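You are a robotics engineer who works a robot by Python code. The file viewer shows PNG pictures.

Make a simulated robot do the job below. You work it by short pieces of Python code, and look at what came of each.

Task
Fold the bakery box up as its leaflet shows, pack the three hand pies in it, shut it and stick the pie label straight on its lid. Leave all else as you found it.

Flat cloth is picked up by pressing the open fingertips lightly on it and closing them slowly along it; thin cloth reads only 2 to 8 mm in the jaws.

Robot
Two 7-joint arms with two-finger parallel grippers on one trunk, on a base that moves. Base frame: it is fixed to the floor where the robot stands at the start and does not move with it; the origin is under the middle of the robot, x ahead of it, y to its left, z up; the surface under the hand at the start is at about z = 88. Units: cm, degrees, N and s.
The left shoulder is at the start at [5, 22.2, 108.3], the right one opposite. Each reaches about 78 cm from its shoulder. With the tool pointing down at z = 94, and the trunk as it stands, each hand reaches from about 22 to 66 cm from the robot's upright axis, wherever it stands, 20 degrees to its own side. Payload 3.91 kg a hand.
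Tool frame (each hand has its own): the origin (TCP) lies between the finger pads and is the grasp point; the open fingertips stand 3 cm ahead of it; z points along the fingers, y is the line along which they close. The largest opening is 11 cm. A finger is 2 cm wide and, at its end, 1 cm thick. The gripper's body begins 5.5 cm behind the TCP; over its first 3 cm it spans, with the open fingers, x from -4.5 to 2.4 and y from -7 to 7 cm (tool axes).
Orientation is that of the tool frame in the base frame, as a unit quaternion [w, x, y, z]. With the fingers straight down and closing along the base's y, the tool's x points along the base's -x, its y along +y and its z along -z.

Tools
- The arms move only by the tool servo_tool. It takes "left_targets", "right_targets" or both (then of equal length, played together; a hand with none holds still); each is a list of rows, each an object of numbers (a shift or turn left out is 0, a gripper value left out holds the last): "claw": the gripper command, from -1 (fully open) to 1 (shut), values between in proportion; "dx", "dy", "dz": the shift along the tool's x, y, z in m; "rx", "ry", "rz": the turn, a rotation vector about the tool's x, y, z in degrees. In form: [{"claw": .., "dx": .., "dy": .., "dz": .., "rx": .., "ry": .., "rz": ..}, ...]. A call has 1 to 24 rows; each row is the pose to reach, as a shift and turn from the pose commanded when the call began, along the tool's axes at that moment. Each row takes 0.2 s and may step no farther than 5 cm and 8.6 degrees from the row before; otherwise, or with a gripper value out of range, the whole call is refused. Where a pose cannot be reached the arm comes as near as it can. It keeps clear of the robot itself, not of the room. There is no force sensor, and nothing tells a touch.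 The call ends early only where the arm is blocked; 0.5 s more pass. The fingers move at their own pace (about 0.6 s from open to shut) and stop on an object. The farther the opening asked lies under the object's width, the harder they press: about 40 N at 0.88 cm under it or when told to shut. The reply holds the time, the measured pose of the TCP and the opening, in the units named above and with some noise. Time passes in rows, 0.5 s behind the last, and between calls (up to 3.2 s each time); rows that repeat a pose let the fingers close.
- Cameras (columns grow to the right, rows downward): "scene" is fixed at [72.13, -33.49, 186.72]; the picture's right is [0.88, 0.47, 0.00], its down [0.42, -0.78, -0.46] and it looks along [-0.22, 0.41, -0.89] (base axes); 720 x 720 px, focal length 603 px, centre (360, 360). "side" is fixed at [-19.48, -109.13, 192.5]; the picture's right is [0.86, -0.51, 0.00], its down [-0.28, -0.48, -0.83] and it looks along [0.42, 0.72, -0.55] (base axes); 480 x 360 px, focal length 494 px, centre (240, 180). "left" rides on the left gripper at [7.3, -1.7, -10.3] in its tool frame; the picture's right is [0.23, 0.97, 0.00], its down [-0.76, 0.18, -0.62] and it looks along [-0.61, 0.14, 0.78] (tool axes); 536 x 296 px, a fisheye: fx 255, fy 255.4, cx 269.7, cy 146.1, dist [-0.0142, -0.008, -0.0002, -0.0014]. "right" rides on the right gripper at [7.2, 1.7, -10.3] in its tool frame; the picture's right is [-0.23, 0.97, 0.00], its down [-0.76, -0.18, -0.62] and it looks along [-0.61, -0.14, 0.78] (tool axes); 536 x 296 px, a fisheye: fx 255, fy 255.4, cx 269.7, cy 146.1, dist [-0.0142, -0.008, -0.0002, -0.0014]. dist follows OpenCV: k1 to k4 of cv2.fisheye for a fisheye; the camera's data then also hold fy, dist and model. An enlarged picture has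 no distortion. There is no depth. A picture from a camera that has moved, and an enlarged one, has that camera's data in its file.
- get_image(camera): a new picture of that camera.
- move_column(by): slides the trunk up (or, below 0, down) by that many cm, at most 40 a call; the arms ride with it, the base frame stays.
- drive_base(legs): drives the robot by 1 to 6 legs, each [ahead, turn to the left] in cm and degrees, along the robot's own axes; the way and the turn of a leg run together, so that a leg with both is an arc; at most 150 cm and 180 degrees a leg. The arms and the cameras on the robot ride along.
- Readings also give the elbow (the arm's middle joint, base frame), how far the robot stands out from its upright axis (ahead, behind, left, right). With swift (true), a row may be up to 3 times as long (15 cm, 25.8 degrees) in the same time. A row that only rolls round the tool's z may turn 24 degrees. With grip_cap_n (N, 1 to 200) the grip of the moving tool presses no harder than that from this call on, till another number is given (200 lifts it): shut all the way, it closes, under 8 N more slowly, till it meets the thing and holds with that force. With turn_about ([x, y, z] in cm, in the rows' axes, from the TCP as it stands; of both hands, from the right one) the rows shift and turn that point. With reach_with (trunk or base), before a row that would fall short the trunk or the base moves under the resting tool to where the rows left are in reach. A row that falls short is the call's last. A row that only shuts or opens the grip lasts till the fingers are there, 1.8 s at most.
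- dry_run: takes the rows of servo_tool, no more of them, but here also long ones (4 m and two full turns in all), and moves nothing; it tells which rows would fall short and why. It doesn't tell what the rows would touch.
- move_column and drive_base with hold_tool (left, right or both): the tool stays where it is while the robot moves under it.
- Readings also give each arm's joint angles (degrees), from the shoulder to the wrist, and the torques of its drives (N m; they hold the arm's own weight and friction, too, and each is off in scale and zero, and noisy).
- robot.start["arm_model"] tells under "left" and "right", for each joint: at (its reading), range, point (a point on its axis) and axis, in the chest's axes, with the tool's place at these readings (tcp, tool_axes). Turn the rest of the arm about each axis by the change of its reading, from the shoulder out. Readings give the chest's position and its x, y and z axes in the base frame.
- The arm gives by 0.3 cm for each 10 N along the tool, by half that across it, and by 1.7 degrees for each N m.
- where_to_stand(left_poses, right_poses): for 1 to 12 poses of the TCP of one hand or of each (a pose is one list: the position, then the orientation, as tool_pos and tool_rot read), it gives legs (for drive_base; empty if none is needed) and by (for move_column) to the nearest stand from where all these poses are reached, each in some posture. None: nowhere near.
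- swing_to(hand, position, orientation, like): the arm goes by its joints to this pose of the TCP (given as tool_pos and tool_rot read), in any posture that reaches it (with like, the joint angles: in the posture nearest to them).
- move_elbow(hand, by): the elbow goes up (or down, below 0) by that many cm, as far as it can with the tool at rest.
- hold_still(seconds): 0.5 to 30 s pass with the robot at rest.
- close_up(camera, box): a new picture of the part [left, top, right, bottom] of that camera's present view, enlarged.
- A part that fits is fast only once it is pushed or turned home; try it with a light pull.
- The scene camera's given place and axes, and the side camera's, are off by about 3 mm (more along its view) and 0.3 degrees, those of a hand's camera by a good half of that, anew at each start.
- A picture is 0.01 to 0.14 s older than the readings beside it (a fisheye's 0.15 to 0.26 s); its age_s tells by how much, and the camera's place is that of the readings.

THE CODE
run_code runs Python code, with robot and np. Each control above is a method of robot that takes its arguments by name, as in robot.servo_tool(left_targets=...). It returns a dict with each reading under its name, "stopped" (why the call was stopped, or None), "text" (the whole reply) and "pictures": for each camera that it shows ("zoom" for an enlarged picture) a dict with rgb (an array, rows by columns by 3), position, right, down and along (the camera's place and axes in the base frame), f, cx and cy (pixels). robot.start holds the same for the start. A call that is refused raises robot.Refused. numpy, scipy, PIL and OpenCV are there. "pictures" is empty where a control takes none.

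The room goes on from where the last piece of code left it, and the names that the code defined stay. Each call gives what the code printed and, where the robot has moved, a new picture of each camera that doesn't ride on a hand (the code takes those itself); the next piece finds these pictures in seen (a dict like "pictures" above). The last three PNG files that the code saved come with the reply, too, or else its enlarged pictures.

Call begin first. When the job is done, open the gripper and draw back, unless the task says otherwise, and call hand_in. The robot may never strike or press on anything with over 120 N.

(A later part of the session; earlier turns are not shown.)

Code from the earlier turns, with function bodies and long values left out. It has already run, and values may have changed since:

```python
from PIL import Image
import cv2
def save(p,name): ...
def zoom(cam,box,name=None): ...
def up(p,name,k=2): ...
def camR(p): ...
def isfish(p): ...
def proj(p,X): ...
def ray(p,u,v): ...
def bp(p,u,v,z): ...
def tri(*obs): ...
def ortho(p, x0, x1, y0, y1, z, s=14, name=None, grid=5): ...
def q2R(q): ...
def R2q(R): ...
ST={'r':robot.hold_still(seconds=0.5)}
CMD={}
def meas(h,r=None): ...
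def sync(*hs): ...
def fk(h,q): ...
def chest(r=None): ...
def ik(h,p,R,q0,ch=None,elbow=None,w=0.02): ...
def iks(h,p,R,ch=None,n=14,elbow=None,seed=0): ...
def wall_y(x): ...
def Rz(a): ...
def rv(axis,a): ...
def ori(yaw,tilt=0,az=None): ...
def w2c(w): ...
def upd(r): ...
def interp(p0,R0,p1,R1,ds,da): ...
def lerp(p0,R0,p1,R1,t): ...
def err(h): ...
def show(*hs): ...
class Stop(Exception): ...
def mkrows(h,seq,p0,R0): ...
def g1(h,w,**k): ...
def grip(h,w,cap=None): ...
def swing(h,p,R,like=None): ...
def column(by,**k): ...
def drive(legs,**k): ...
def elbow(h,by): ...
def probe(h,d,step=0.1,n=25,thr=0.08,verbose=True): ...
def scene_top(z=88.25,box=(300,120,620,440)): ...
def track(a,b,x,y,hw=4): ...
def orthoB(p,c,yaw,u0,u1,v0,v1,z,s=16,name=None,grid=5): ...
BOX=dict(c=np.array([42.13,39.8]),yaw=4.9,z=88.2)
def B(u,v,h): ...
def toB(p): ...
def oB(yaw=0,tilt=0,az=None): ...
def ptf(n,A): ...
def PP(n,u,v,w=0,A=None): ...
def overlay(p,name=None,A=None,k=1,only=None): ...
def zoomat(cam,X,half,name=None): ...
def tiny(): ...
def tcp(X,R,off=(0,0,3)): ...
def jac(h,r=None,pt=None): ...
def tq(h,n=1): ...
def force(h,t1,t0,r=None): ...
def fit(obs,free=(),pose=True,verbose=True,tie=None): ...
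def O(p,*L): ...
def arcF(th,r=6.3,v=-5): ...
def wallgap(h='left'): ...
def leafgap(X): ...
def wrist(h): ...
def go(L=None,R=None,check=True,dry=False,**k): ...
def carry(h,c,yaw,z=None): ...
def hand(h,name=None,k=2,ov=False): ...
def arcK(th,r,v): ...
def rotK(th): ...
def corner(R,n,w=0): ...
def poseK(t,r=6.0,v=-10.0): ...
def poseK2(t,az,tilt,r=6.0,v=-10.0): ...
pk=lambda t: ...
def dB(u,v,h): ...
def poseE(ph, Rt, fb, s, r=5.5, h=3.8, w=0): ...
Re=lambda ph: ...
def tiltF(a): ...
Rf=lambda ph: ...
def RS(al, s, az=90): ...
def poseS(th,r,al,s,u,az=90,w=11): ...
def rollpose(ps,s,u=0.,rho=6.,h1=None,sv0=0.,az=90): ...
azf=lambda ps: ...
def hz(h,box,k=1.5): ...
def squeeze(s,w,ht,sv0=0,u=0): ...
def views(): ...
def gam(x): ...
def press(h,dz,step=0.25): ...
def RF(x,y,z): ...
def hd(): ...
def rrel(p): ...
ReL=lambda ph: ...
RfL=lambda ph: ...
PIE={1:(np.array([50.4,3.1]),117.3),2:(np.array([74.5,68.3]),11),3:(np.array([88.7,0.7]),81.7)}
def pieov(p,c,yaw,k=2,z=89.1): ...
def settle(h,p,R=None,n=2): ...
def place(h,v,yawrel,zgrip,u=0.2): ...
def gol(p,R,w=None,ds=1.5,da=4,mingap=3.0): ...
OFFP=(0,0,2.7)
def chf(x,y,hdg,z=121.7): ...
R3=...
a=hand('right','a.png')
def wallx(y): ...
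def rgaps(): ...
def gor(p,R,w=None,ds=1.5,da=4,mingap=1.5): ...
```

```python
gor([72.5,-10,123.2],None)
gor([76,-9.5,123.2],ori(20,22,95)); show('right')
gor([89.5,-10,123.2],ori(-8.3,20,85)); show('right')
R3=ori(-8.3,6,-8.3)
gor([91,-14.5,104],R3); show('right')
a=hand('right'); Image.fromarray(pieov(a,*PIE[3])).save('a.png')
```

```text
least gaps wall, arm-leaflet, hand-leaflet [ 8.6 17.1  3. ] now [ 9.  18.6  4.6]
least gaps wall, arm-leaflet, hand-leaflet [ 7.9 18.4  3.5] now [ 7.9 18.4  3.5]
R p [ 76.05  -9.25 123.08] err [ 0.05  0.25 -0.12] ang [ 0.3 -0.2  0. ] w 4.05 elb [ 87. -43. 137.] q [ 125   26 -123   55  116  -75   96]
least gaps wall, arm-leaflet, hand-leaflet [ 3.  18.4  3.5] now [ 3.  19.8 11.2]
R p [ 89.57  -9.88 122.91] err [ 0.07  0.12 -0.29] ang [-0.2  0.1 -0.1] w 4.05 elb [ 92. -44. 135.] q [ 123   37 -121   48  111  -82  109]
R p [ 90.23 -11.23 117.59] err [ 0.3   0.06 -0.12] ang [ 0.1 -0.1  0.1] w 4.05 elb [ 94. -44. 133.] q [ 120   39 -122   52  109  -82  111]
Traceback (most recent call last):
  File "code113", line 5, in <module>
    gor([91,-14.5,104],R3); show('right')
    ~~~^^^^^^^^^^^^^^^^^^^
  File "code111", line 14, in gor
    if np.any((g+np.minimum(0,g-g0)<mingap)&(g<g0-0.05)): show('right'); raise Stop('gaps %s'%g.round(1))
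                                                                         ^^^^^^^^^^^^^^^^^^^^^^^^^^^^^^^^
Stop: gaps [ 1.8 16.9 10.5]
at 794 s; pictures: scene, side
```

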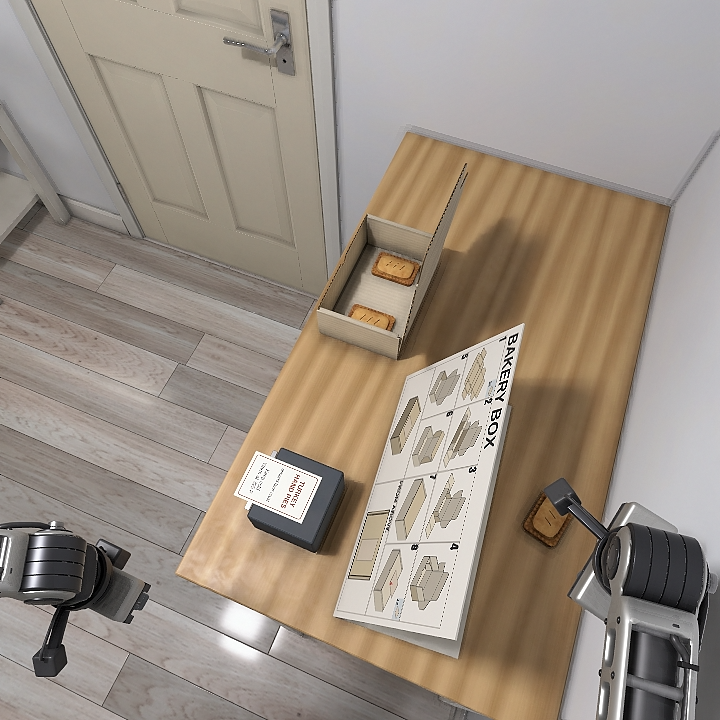

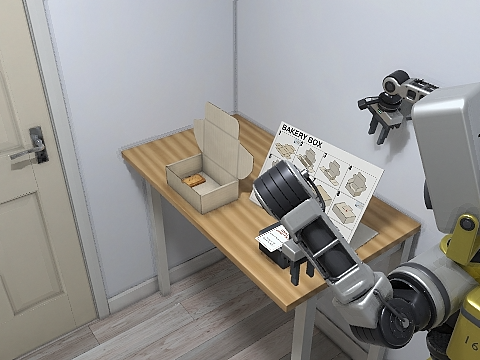

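```python
elbow('right',3); sync('right'); print(rgaps())
R3=ori(-8.3,8,-8.3)
gor([89.3,-12.5,104],R3); show('right')
a=hand('right'); Image.fromarray(pieov(a,*PIE[3])).save('a.png')
```

```text
None
R p [ 90.18 -11.22 117.62] err [ 0.25  0.07 -0.09] ang [ 0.2 -0.2  0.2] w 4.05 elb [ 92. -45. 135.] q [ 126   35 -139   52  123  -76  108]
[ 3.68 17.25 10.52]
R p [ 89.42 -12.18 106.74] err [-0.06  0.06  0.02] ang [-0.3 -0.2 -0.3] w 4.05 elb [ 91. -41. 128.] q [ 108   34 -124   48  109  -83  111]
Traceback (most recent call last):
  File "code114", line 3, in <module>
    gor([89.3,-12.5,104],R3); show('right')
    ~~~^^^^^^^^^^^^^^^^^^^^^
  File "code111", line 14, in gor
    if np.any((g+np.minimum(0,g-g0)<mingap)&(g<g0-0.05)): show('right'); raise Stop('gaps %s'%g.round(1))
                                                                         ^^^^^^^^^^^^^^^^^^^^^^^^^^^^^^^^
Stop: gaps [4.  8.3 2.9]
at 798 s; pictures: scene, side
```

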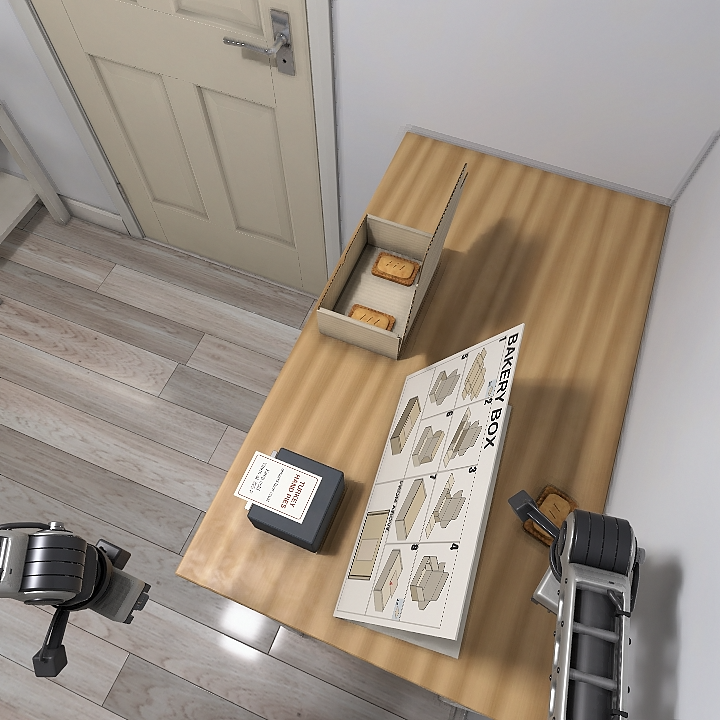

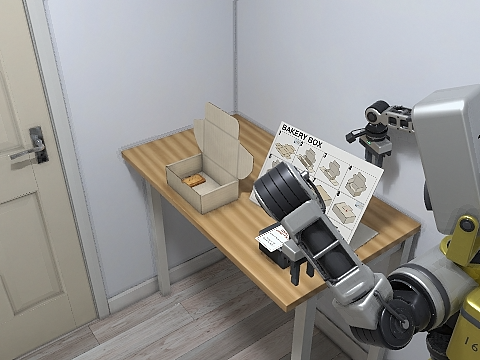

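```python
drive([[12.5,0]]); show(); print(rgaps())
a=hand('right'); Image.fromarray(pieov(a,*PIE[3])).save('a.png')
```

```text
stopped in leg 1: the robot was blocked (the scanner: something stands in the base's way); the commanded pose is now the measured one [55.32, -62.67, 94.1] [64.5, 29.3, 38.0, 44.7]
L p [ 39.65 -28.52 104.99] err [0. 0. 0.] ang [0. 0. 0.] w 4.06 elb [ 22. -41. 143.] q [ 142   20 -145  123  128  -46   62]
R p [ 88.94  -1.43 106.8 ] err [0. 0. 0.] ang [0. 0. 0.] w 4.05 elb [ 91. -30. 128.] q [ 108   34 -124   48  109  -83  111]
[3.14 9.47 4.63]
at 803 s; pictures: scene, side, a.png
```

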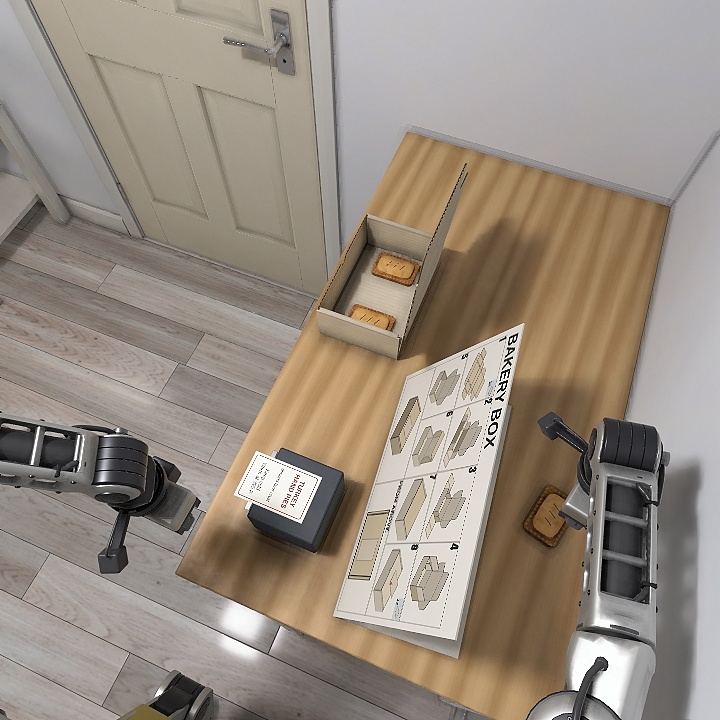

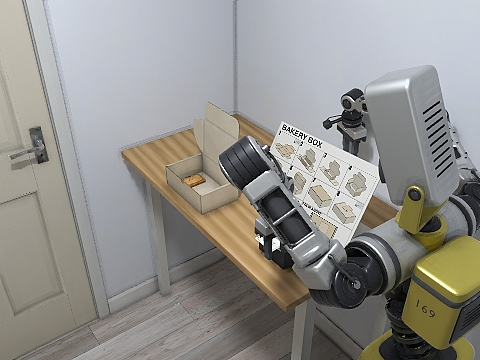

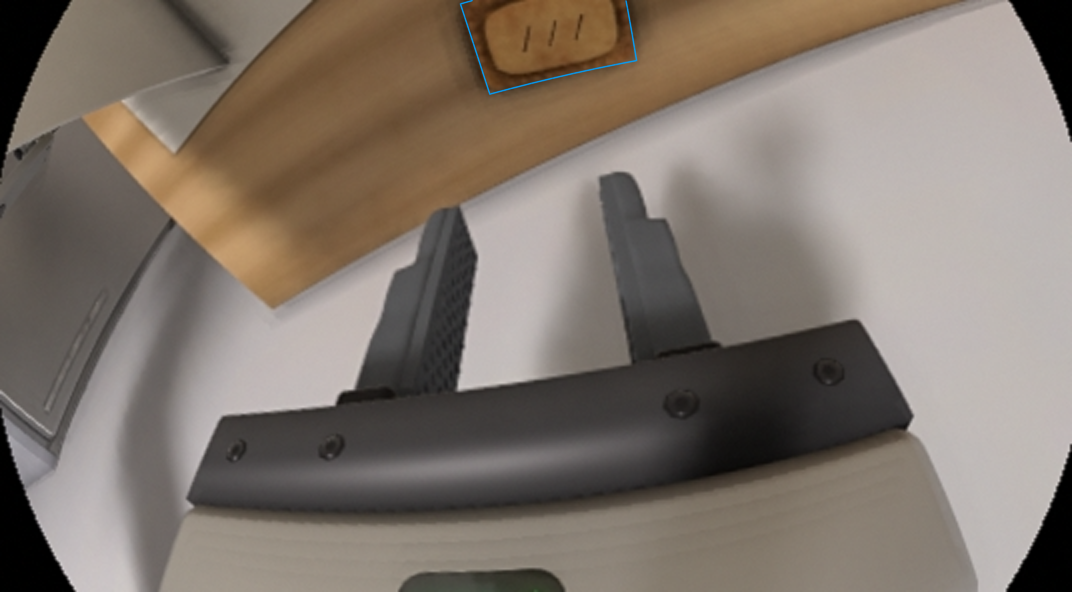

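```python
c3,y3=PIE[3]
for tilt in (8,4):
    R3=ori(-8.3,tilt,-8.3); pg3=tcp([*c3,88.65],R3,OFFP)
    q,e,E=ik('right',pg3,R3,ST['r']['right_joint angles']); print(tilt,pg3,q.round(0),round(e,2),E.round(0),leafgap(E))
    g1('right',[(pg3+[0,0,6],R3),(pg3,R3)],dry=True)
print(ST['r']['chest position'])
```

```text
8 [88.33  0.75 91.32] [  80.   16. -121.    8.  114.  -77.   95.] 0.25 [ 81. -27. 116.] 2.8328993115612358
dry: right hand would fall short: row 7 (row 7: the arm is stretched; short by 1.0 cm and 0.0 degrees; the last pose is in reach with the trunk moved by -5.0 cm; with reach_with the robot looks for a place from which the rows are in reach)
4 [88.51  0.73 91.34] [  80.   18. -118.    8.  116.  -77.   93.] 0.26 [ 82. -27. 116.] 3.398511514431872
dry: right hand would fall short: row 7 (row 7: the arm is stretched; short by 1.0 cm and 0.0 degrees; the last pose is in reach with the trunk moved by -5.0 cm; with reach_with the robot looks for a place from which the rows are in reach)
[55.09, -62.61, 121.75]
at 803 s; pictures: scene, side
```

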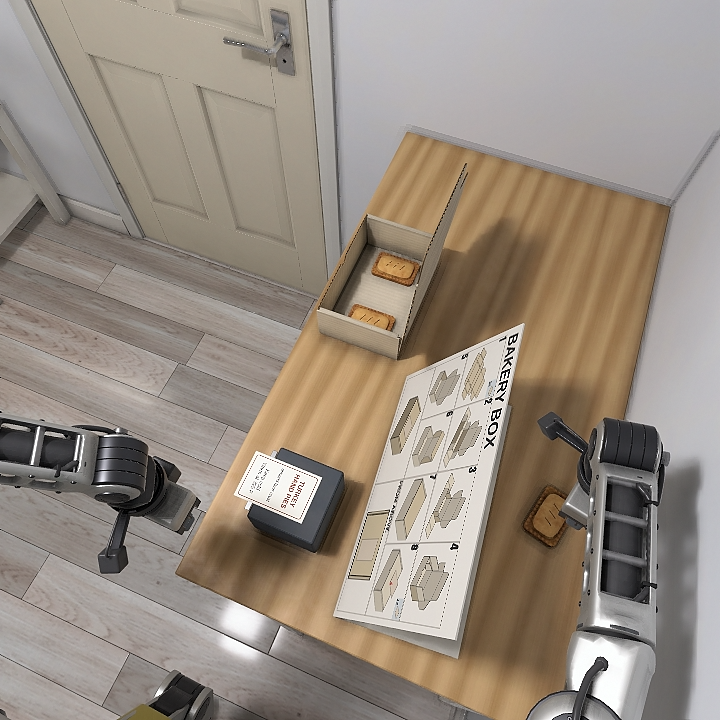

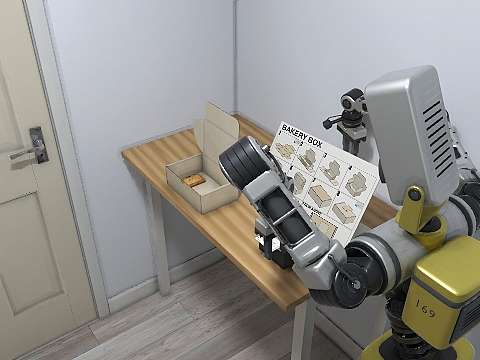

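```python
R3=ori(-8.3,6,-8.3); pg3=tcp([*c3,88.65],R3,OFFP)
drive([[0,4]],hold_tool='right'); show('right'); print(rgaps())
gor([88.4,-0.3,101],R3,w=11); show('right')
drive([[0,4]],hold_tool='right'); show('right'); print(rgaps())
a=hand('right'); Image.fromarray(pieov(a,*PIE[3])).save('a.png')
```

```text
None [55.2, -62.54, 97.9] [61.8, 29.3, 38.2, 48.3]
R p [ 88.99  -1.48 106.82] err [0. 0. 0.] ang [0. 0. 0.] w 4.05 elb [ 92. -30. 128.] q [ 110   43 -124   56  107  -83  114]
[1.32 9.55 4.69]
least gaps wall, arm-leaflet, hand-leaflet [1.3 6.3 4.4] now [3.8 6.3 5. ]
R p [ 88.46  -0.23 100.95] err [ 0.06  0.07 -0.05] ang [ 0.2 -0.1  0. ] w 10.96 elb [ 90. -28. 125.] q [ 100   38 -122   45  108  -80  110]
None [55.06, -62.94, 102.2] [61.2, 29.3, 38.1, 49.8]
R p [ 88.54  -0.2  101.03] err [0. 0. 0.] ang [0. 0. 0.] w 10.96 elb [ 91. -28. 126.] q [ 105   46 -126   53  108  -78  113]
[2.39 6.4  4.99]
at 808 s; pictures: scene, side, a.png
```

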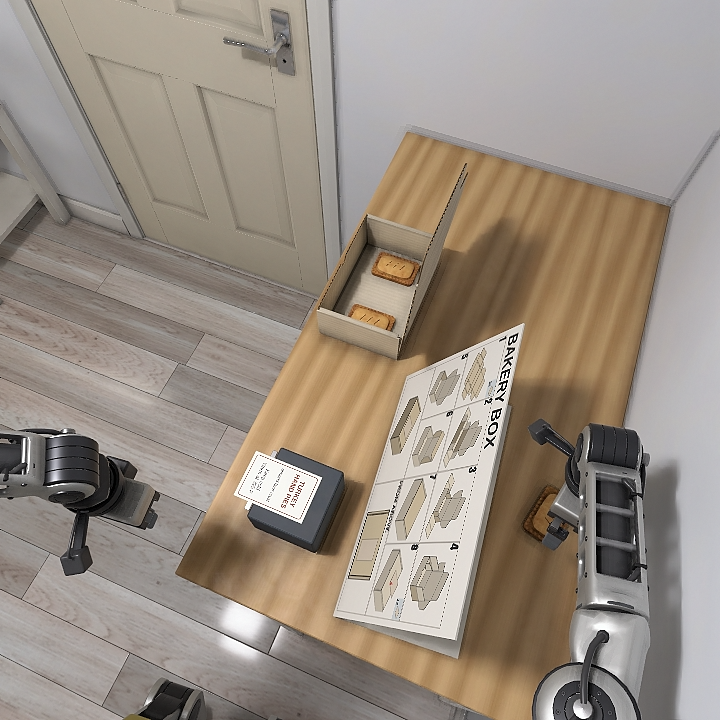

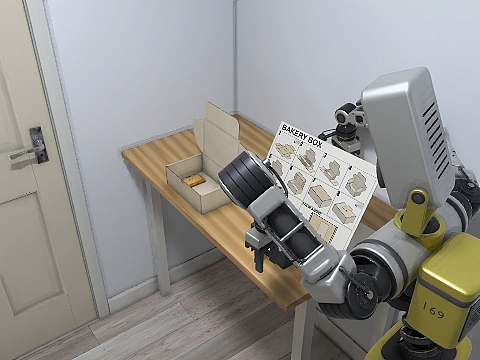

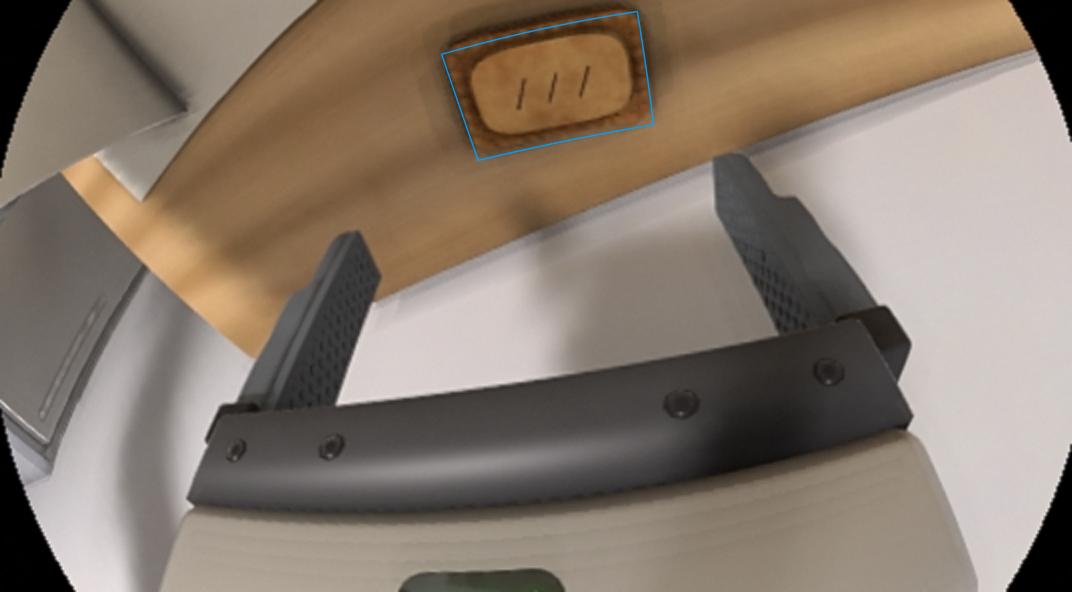

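```python
q,e,E=ik('right',pg3,R3,ST['r']['right_joint angles']); print(pg3,q.round(0),round(e,2),E.round(0),leafgap(E))
gor(pg3+[0,0,3.5],R3,ds=1.0); show('right')
upd(robot.hold_still(seconds=0.5))
a=hand('right'); Image.fromarray(pieov(a,*PIE[3])).save('a.png')
```

```text
[88.42  0.74 91.34] [  89.   40. -125.   41.  112.  -69.  108.] 0.0 [ 88. -26. 120.] 10.128173978682142
least gaps wall, arm-leaflet, hand-leaflet [2.4 4.5 5. ] now [3.9 4.5 8.1]
R p [88.39  0.72 94.85] err [-0.03 -0.02  0.01] ang [ 0.2 -0.2 -0.1] w 10.96 elb [ 89. -26. 122.] q [  94   43 -121   46  106  -74  110]
at 812 s; pictures: scene, side, a.png
```

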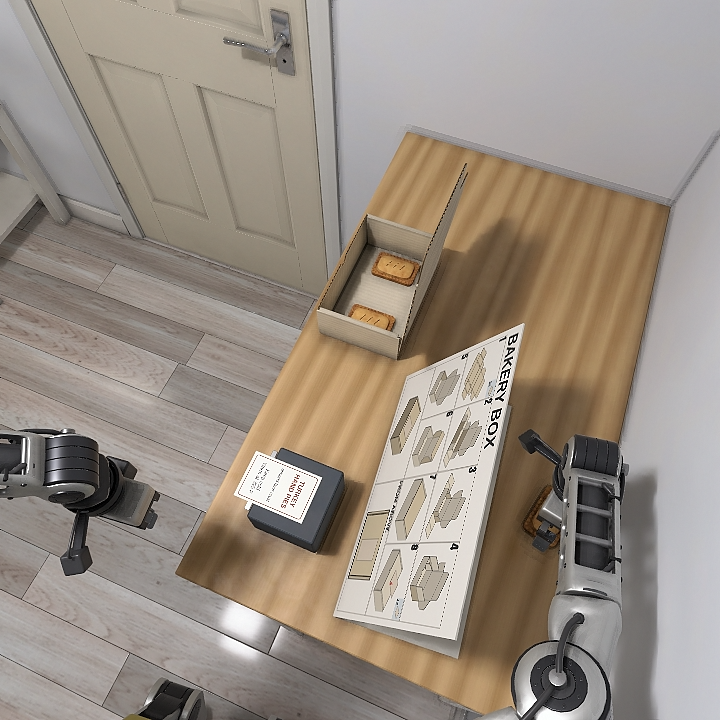

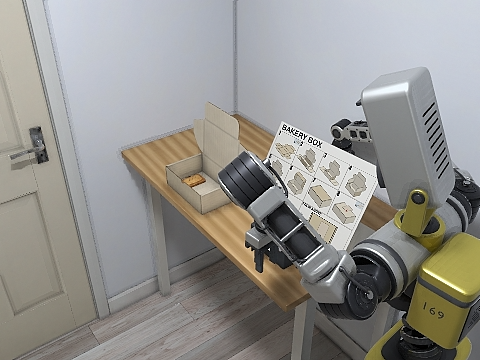

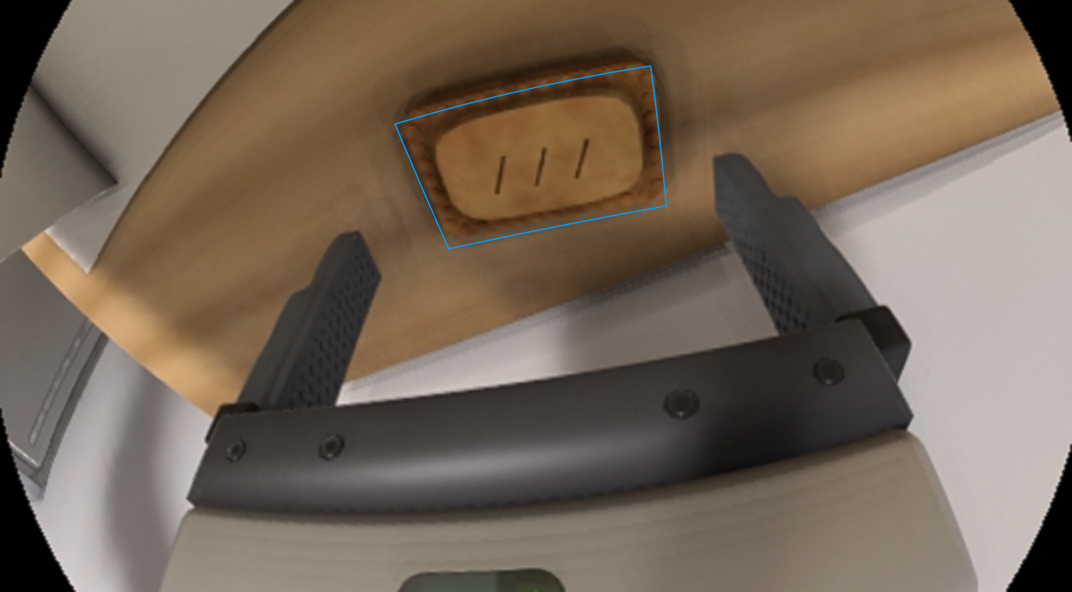

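```python
pg3=pg3+[-0.15,0.05,0.0]
gor(pg3,R3,ds=0.6); show('right')
grip('right',6.5,cap=8); upd(robot.hold_still(seconds=1.2)); show('right'); ZG3=meas('right')[0][2]
a=hand('right'); Image.fromarray(pieov(a,*PIE[3])).save('a.png')
gor(CMD['right'][0]+[0,0,2.0],None,ds=0.5); gor(CMD['right'][0]+[0,0,6.0],None); show('right')
b=hand('right','b.png')
```

```text
least gaps wall, arm-leaflet, hand-leaflet [3.9 3.4 8.1] now [4.4 3.4 9.8]
R p [88.27  0.7  91.27] err [-0.   -0.09 -0.07] ang [ 0.2 -0.1  0.2] w 10.96 elb [ 89. -26. 120.] q [  88   41 -120   42  107  -71  109]
R p [88.28  0.69 91.28] err [ 0.01 -0.1  -0.06] ang [ 0.2 -0.1  0.2] w 8.56 elb [ 89. -26. 120.] q [  88   41 -120   42  107  -71  109]
least gaps wall, arm-leaflet, hand-leaflet [4.2 3.5 8.5] now [4.2 3.9 8.5]
least gaps wall, arm-leaflet, hand-leaflet [3.8 3.9 5.9] now [3.8 5.8 5.9]
R p [88.28  0.82 99.25] err [ 0.01  0.03 -0.09] ang [-0.   0.3  0.3] w 8.56 elb [ 90. -27. 124.] q [ 100   43 -124   46  109  -78  110]
at 821 s; pictures: scene, side, a.png, b.png
```

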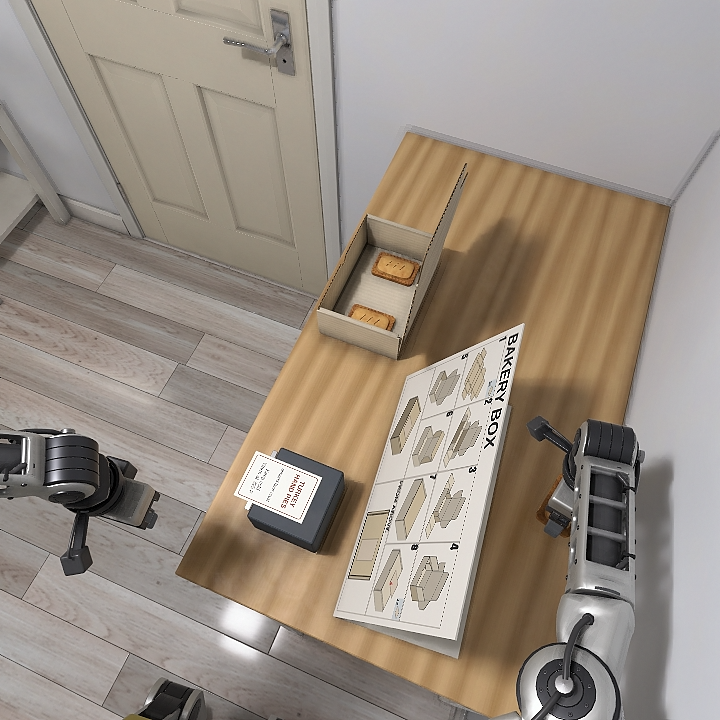

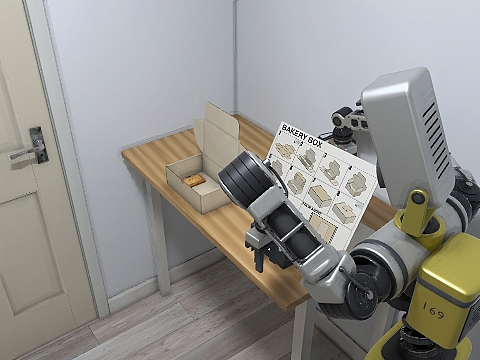

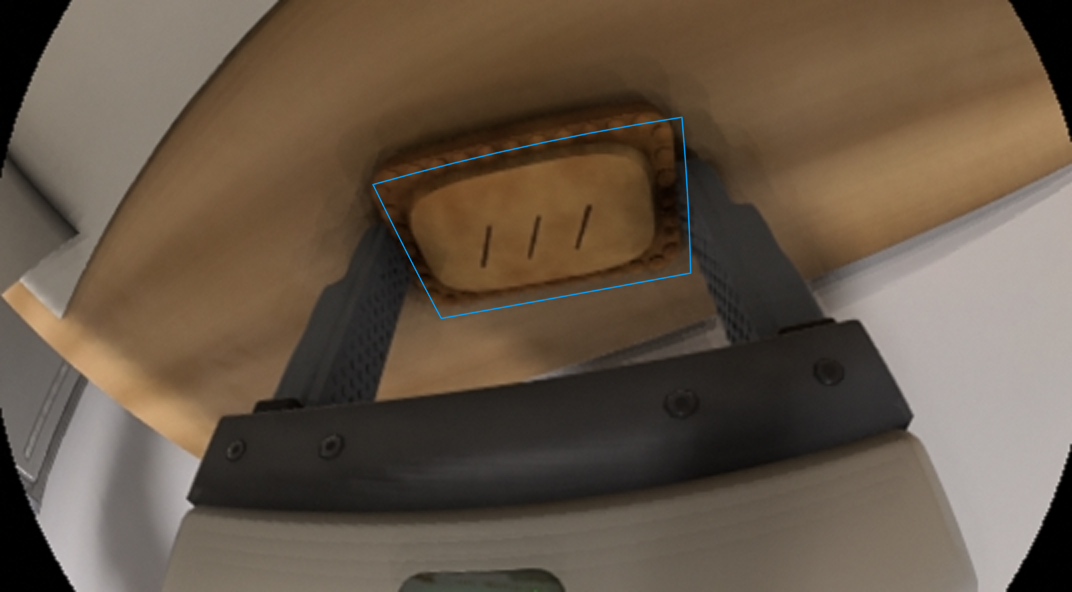

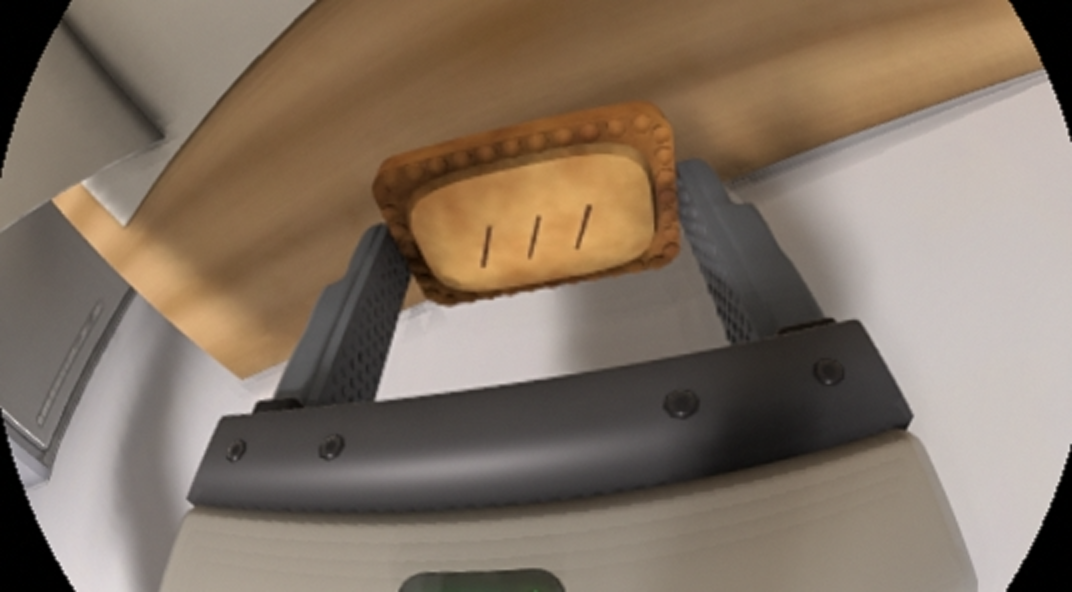

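```python
gor([88.3,1.5,110],ori(-8.3,7,20)); show('right')
gor([86.5,2.5,124],ori(-8.3,13,75)); show('right')
gor([70,-1,124],ori(20,13,95)); show('right')
gor([60,-8,120],ori(40,10,100)); show('right')
b=hand('right','b.png')
```

```text
least gaps wall, arm-leaflet, hand-leaflet [3.4 5.8 4.5] now [ 3.7 10.5  5.6]
R p [ 88.13   1.28 109.98] err [-0.17 -0.22 -0.02] ang [-0.2 -0.1 -0.1] w 8.56 elb [ 90. -28. 129.] q [ 111   43 -120   48  105  -88  110]
least gaps wall, arm-leaflet, hand-leaflet [ 3.  10.5  5.6] now [ 5.3 13.4 11.2]
R p [ 86.37   2.46 123.97] err [-0.13 -0.04 -0.03] ang [ 0.1  0.2 -0.1] w 8.56 elb [ 88. -29. 134.] q [ 123   39 -116   41  104  -94  108]
least gaps wall, arm-leaflet, hand-leaflet [ 4.9 13.4  5.3] now [ 7.9 13.9  6.5]
R p [ 69.93  -1.04 124.05] err [-0.07 -0.04  0.05] ang [0.  0.1 0.2] w 8.56 elb [ 86. -29. 135.] q [ 124   33 -111   61  108  -92  106]
least gaps wall, arm-leaflet, hand-leaflet [ 7.8 13.6  6.5] now [ 9.6 13.6 12.2]
R p [ 59.76  -8.07 119.82] err [-0.24 -0.07 -0.18] ang [-0.1  0.2  0.1] w 8.56 elb [ 84. -28. 136.] q [ 123   30 -109   79  111  -87  108]
at 838 s; pictures: scene, side, b.png
```

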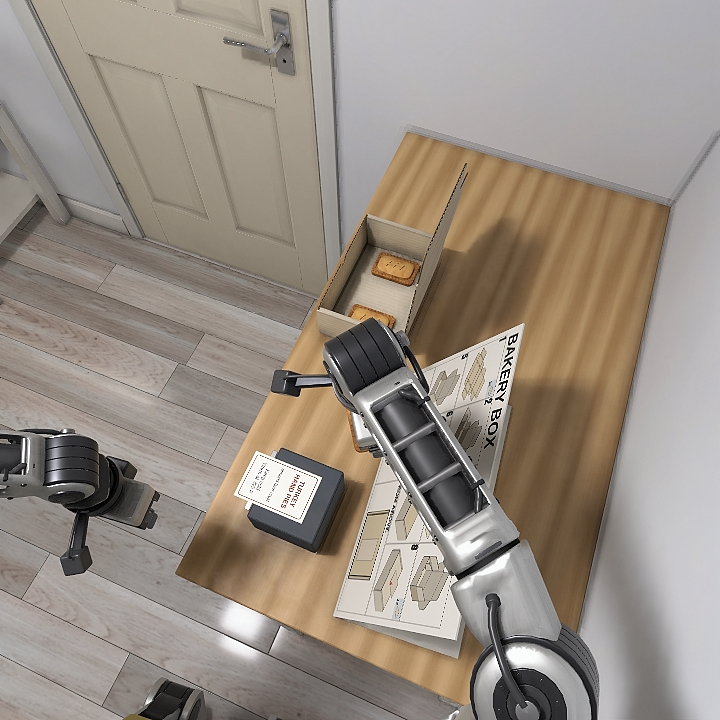

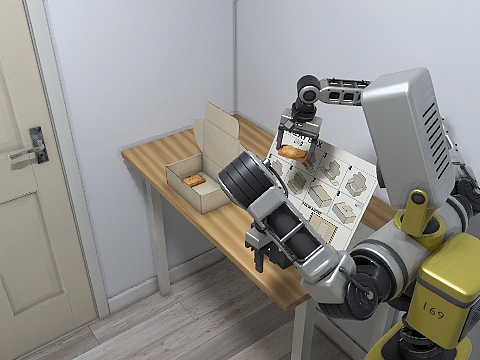

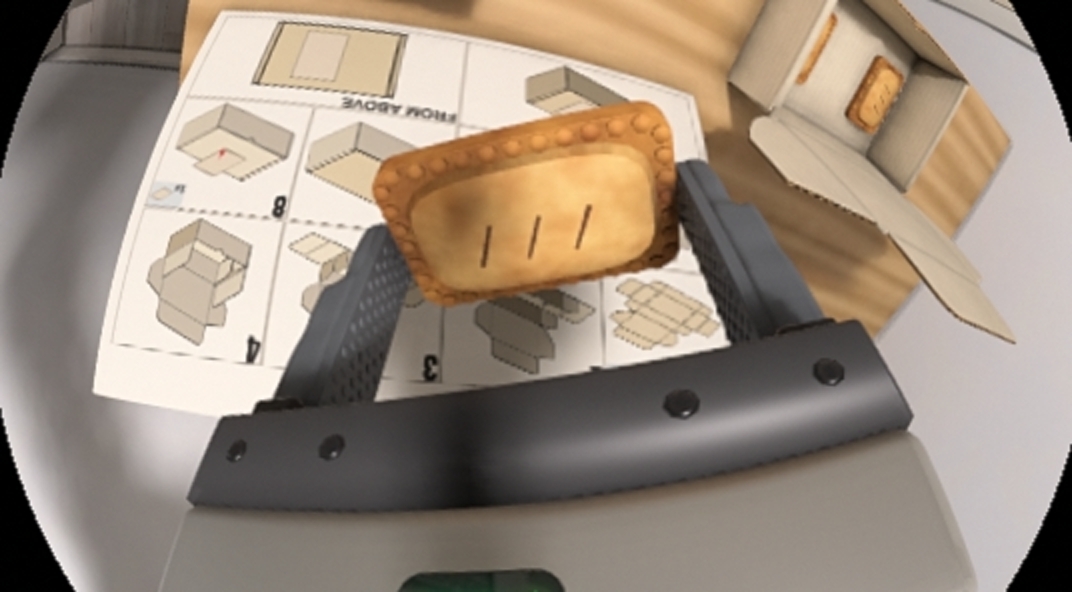

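```python
gor(RF(38,-9,108),ori(hd()-25,6,hd()-25)); elbow('right',20); sync('right'); print(rrel(ST['r']['right_elbow']),ST['r']['stands out'],rgaps())
drive([[-12,0]]); show('right'); tiny()
```

```text
least gaps wall, arm-leaflet, hand-leaflet [ 8.2 11.5 10.1] now [ 9.9 11.5 10.1]
None
R p [ 55.9  -23.78 107.95] err [ 0.07  0.12 -0.05] ang [ 0.1 -0.1 -0.1] w 8.56 elb [ 74. -36. 146.] q [ 148    6 -145  116  139  -44   83]
[ 22.1  -24.46 145.99] [42.1, 29.3, 38.1, 30.9] [20.15 20.04 10.14]
None [57.66, -74.31, 102.0] [42.0, 29.3, 38.1, 30.9]
R p [ 58.33 -35.75 108.  ] err [0. 0. 0.] ang [0. 0. 0.] w 8.56 elb [ 77. -48. 146.] q [ 148    6 -145  116  139  -44   83]
at 847 s; pictures: scene, side, t.png
```

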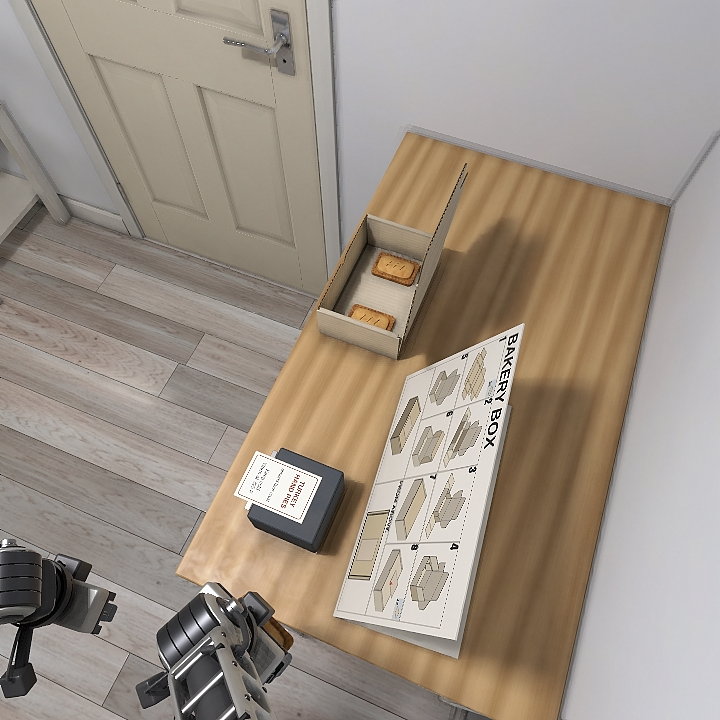

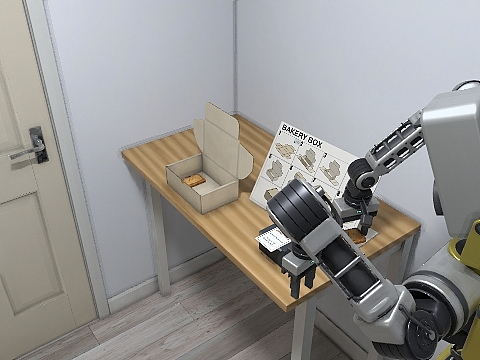

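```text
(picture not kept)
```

```python
def goto(x,y,Hend=None):
    X,Y,H=ST['r']['robot x, y, heading']; d=np.array([x-X,y-Y]); hh=np.degrees(np.arctan2(d[1],d[0])); w=lambda a:(a+180)%360-180
    drive([[0,float(w(hh-H))],[float(np.linalg.norm(d)),0]])
    if Hend is not None: drive([[0,float(w(Hend-hd()))]])
drive([[0,76],[62,0]]); show('right')
goto(-27,-8); show('right')
goto(-5,17,5.7); show()
b=hand('right','b.png')
```

```text
None [-2.03, -70.96, 176.7] [42.2, 29.3, 38.1, 30.9]
R p [-39.16 -59.89 107.91] err [0. 0. 0.] ang [0. 0. 0.] w 8.56 elb [-23. -46. 146.] q [ 148    6 -145  116  139  -44   83]
None [-29.44, -10.02, 114.4] [42.1, 29.3, 38.2, 30.9]
R p [-37.21  28.12 107.92] err [0. 0. 0.] ang [0. 0. 0.] w 8.56 elb [-17.  20. 146.] q [ 148    6 -145  116  139  -44   83]
None [-6.09, 16.9, 48.9] [42.0, 29.3, 38.2, 30.9]
None [-5.81, 16.68, 5.5] [42.0, 29.3, 38.2, 30.9]
L p [ 27.68  33.2  105.1 ] err [0. 0. 0.] ang [0. 0. 0.] w 4.06 elb [ 14.  51. 143.] q [ 142   20 -145  123  128  -46   62]
R p [ 32.45  11.88 107.95] err [0. 0. 0.] ang [0. 0. 0.] w 8.56 elb [ 18.  -5. 146.] q [ 148    6 -145  116  139  -44   84]
at 868 s; pictures: scene, side, b.png
```

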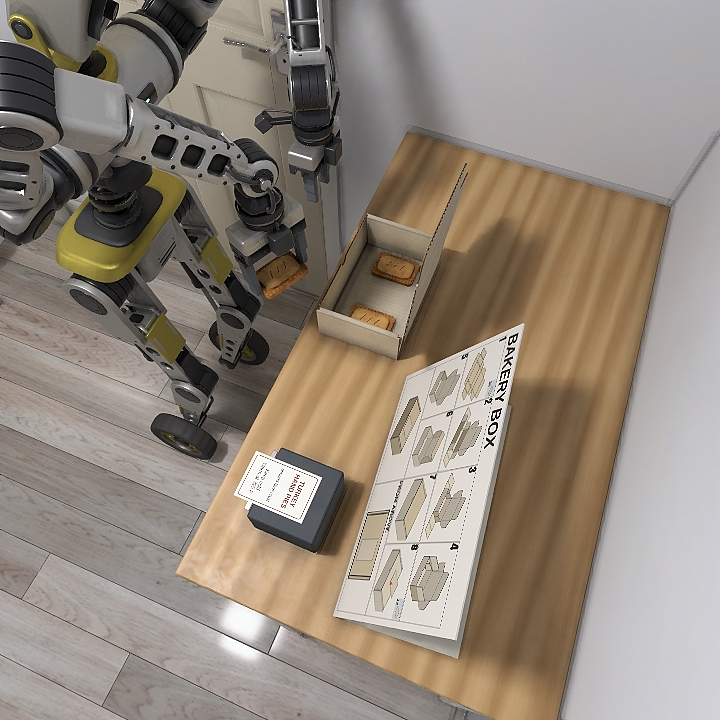

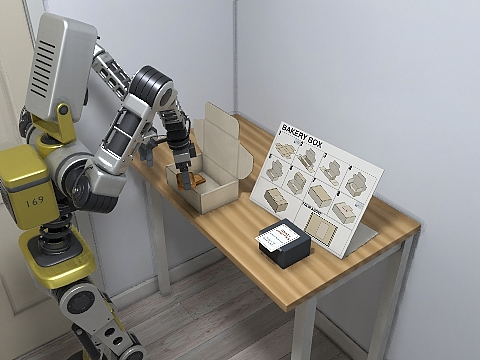

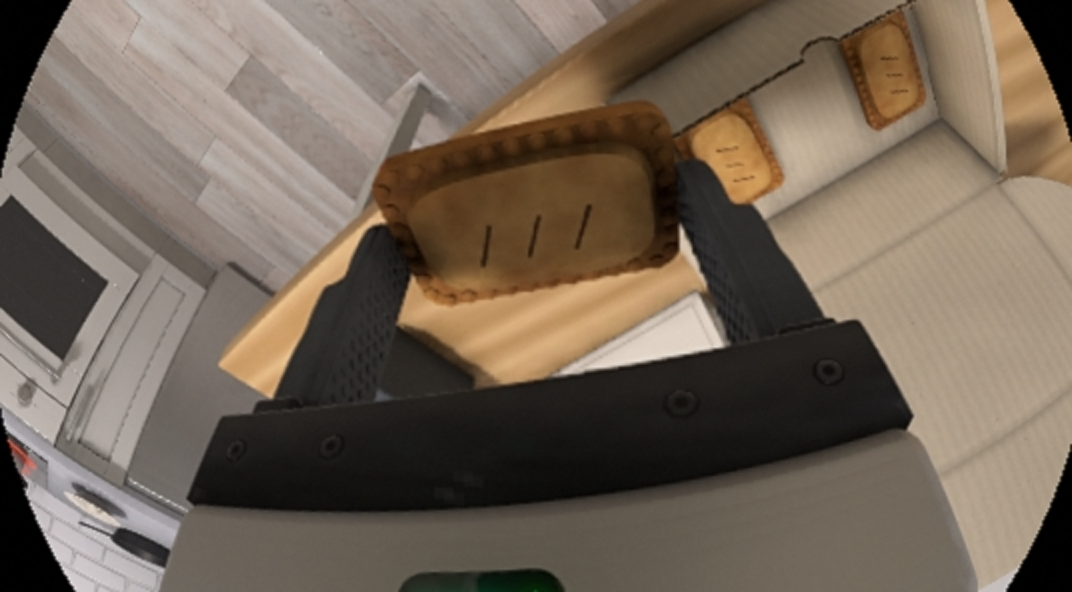

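```python
Rq=oB(-90,6,-90)
g1('right',[(B(-9,-6,17),oB(-65,6,-65)),(B(-2,0.45,15),Rq),(B(0,0.45,13.5),Rq)],ds=1.8,da=5); show('right')
upd(robot.hold_still(seconds=0.5))
z=zoomat('scene',B(0,0,4),80,'b.png')
b=hand('right'); 
def pie2(p,vs,k=2):
    im=None
    for (u,v) in vs:
        q=dict(p); 
        if im is not None: q['rgb']=im0
        im=pieov(p,B(u,v,0)[:2],BOX['yaw'],k=k,z=89.4) if im is None else np.where(pieov(p,B(u,v,0)[:2],BOX['yaw'],k=k,z=89.4)!=im0,pieov(p,B(u,v,0)[:2],BOX['yaw'],k=k,z=89.4),im)
        im0=cv2.resize(np.asarray(p['rgb']).astype(np.uint8),None,fx=k,fy=k,interpolation=cv2.INTER_CUBIC)
    return im
Image.fromarray(pie2(b,[(0.2,-6),(0.1,6.4)])).save('a.png')
```

```text
R p [ 44.95  26.3  101.61] err [-0.01 -0.15 -0.09] ang [ 0.1 -0.3 -0.1] w 8.56 elb [ 29.   6. 127.] q [ 103  -11 -120   50  118  -80  144]
at 872 s; pictures: scene, side, b.png, a.png
```

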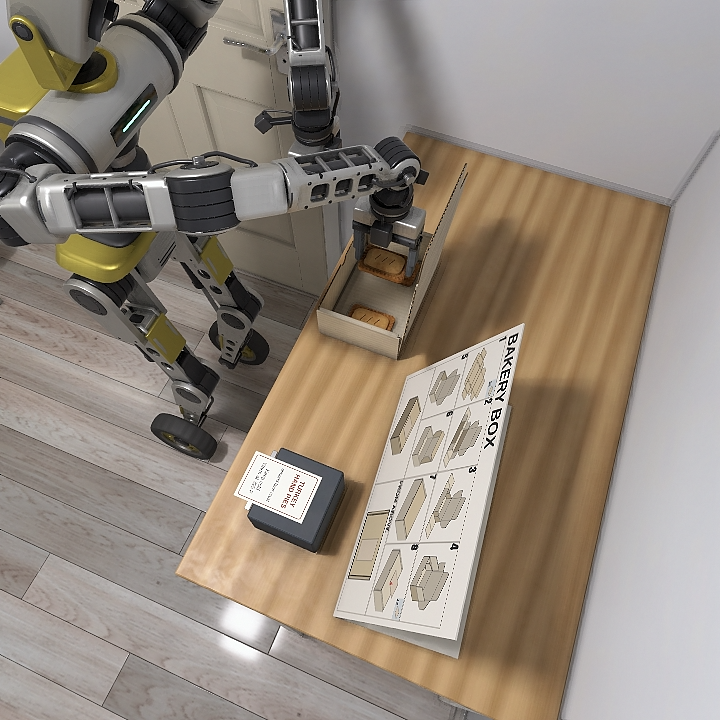

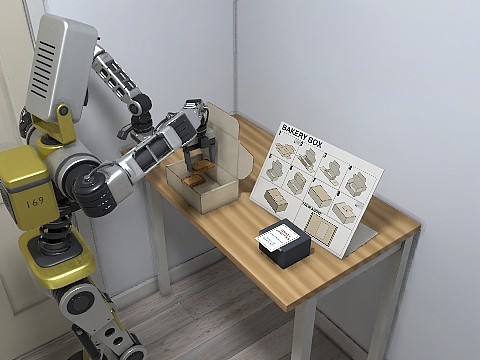

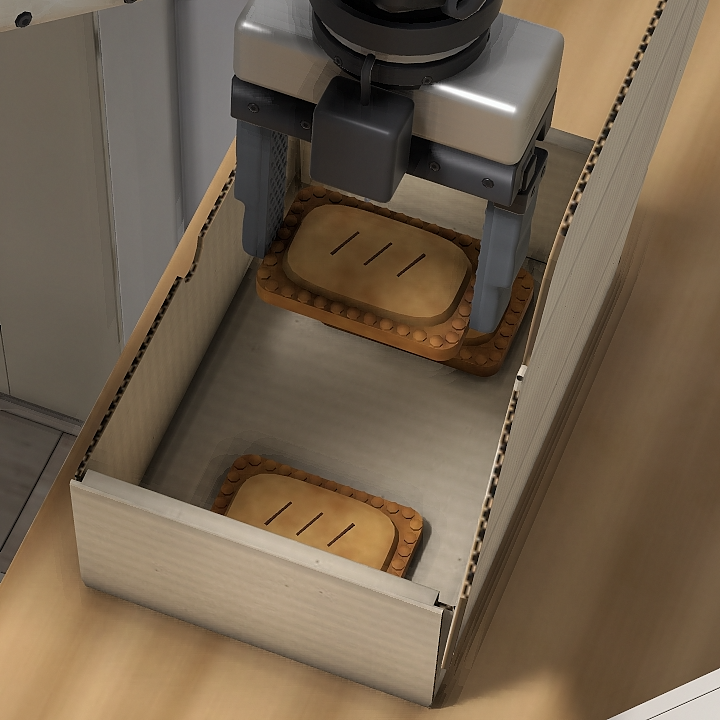

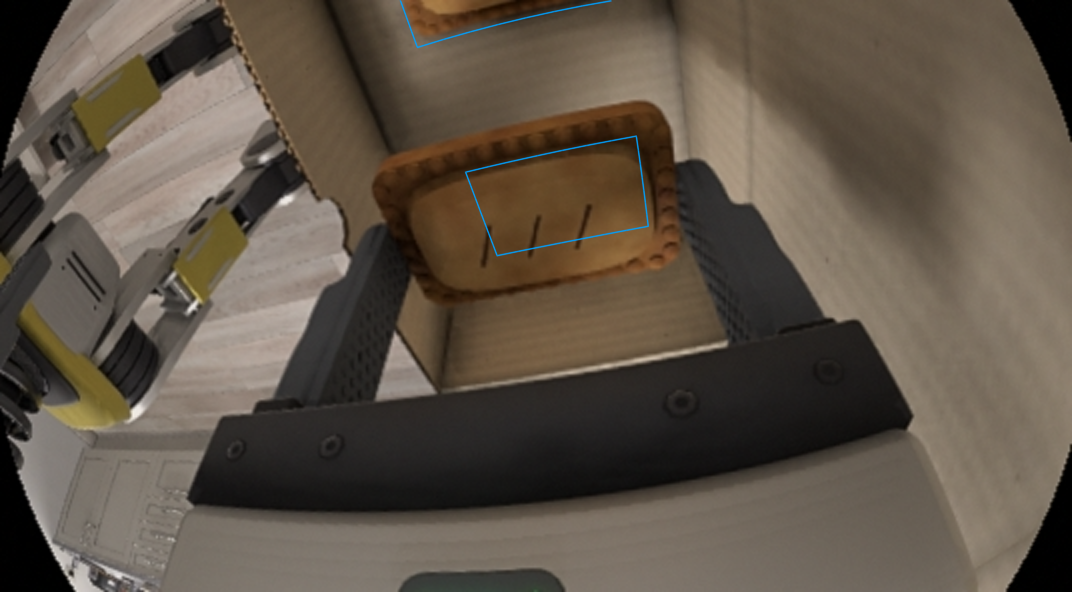

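```python
h='right'
g1(h,(B(0.1,0.5,13.5),Rq)); settle(h,B(0.1,0.5,13.5),n=1)
g1(h,(CMD[h][0]-[0,0,8.3],None),ds=1.2); settle(h,B(0.1,0.5,5.2),n=2); show(h)
upd(robot.hold_still(seconds=0.5))
z=zoomat('scene',B(0,0,4),70,'b.png'); b=hand('right','a.png')
```

```text
R p [45.07 26.57 93.52] err [-0.09 -0.19  0.1 ] ang [ 0.3 -0.3 -0.1] w 8.56 elb [ 29.   7. 122.] q [  92  -14 -123   44  113  -74  143]
at 877 s; pictures: scene, side, b.png, a.png
```

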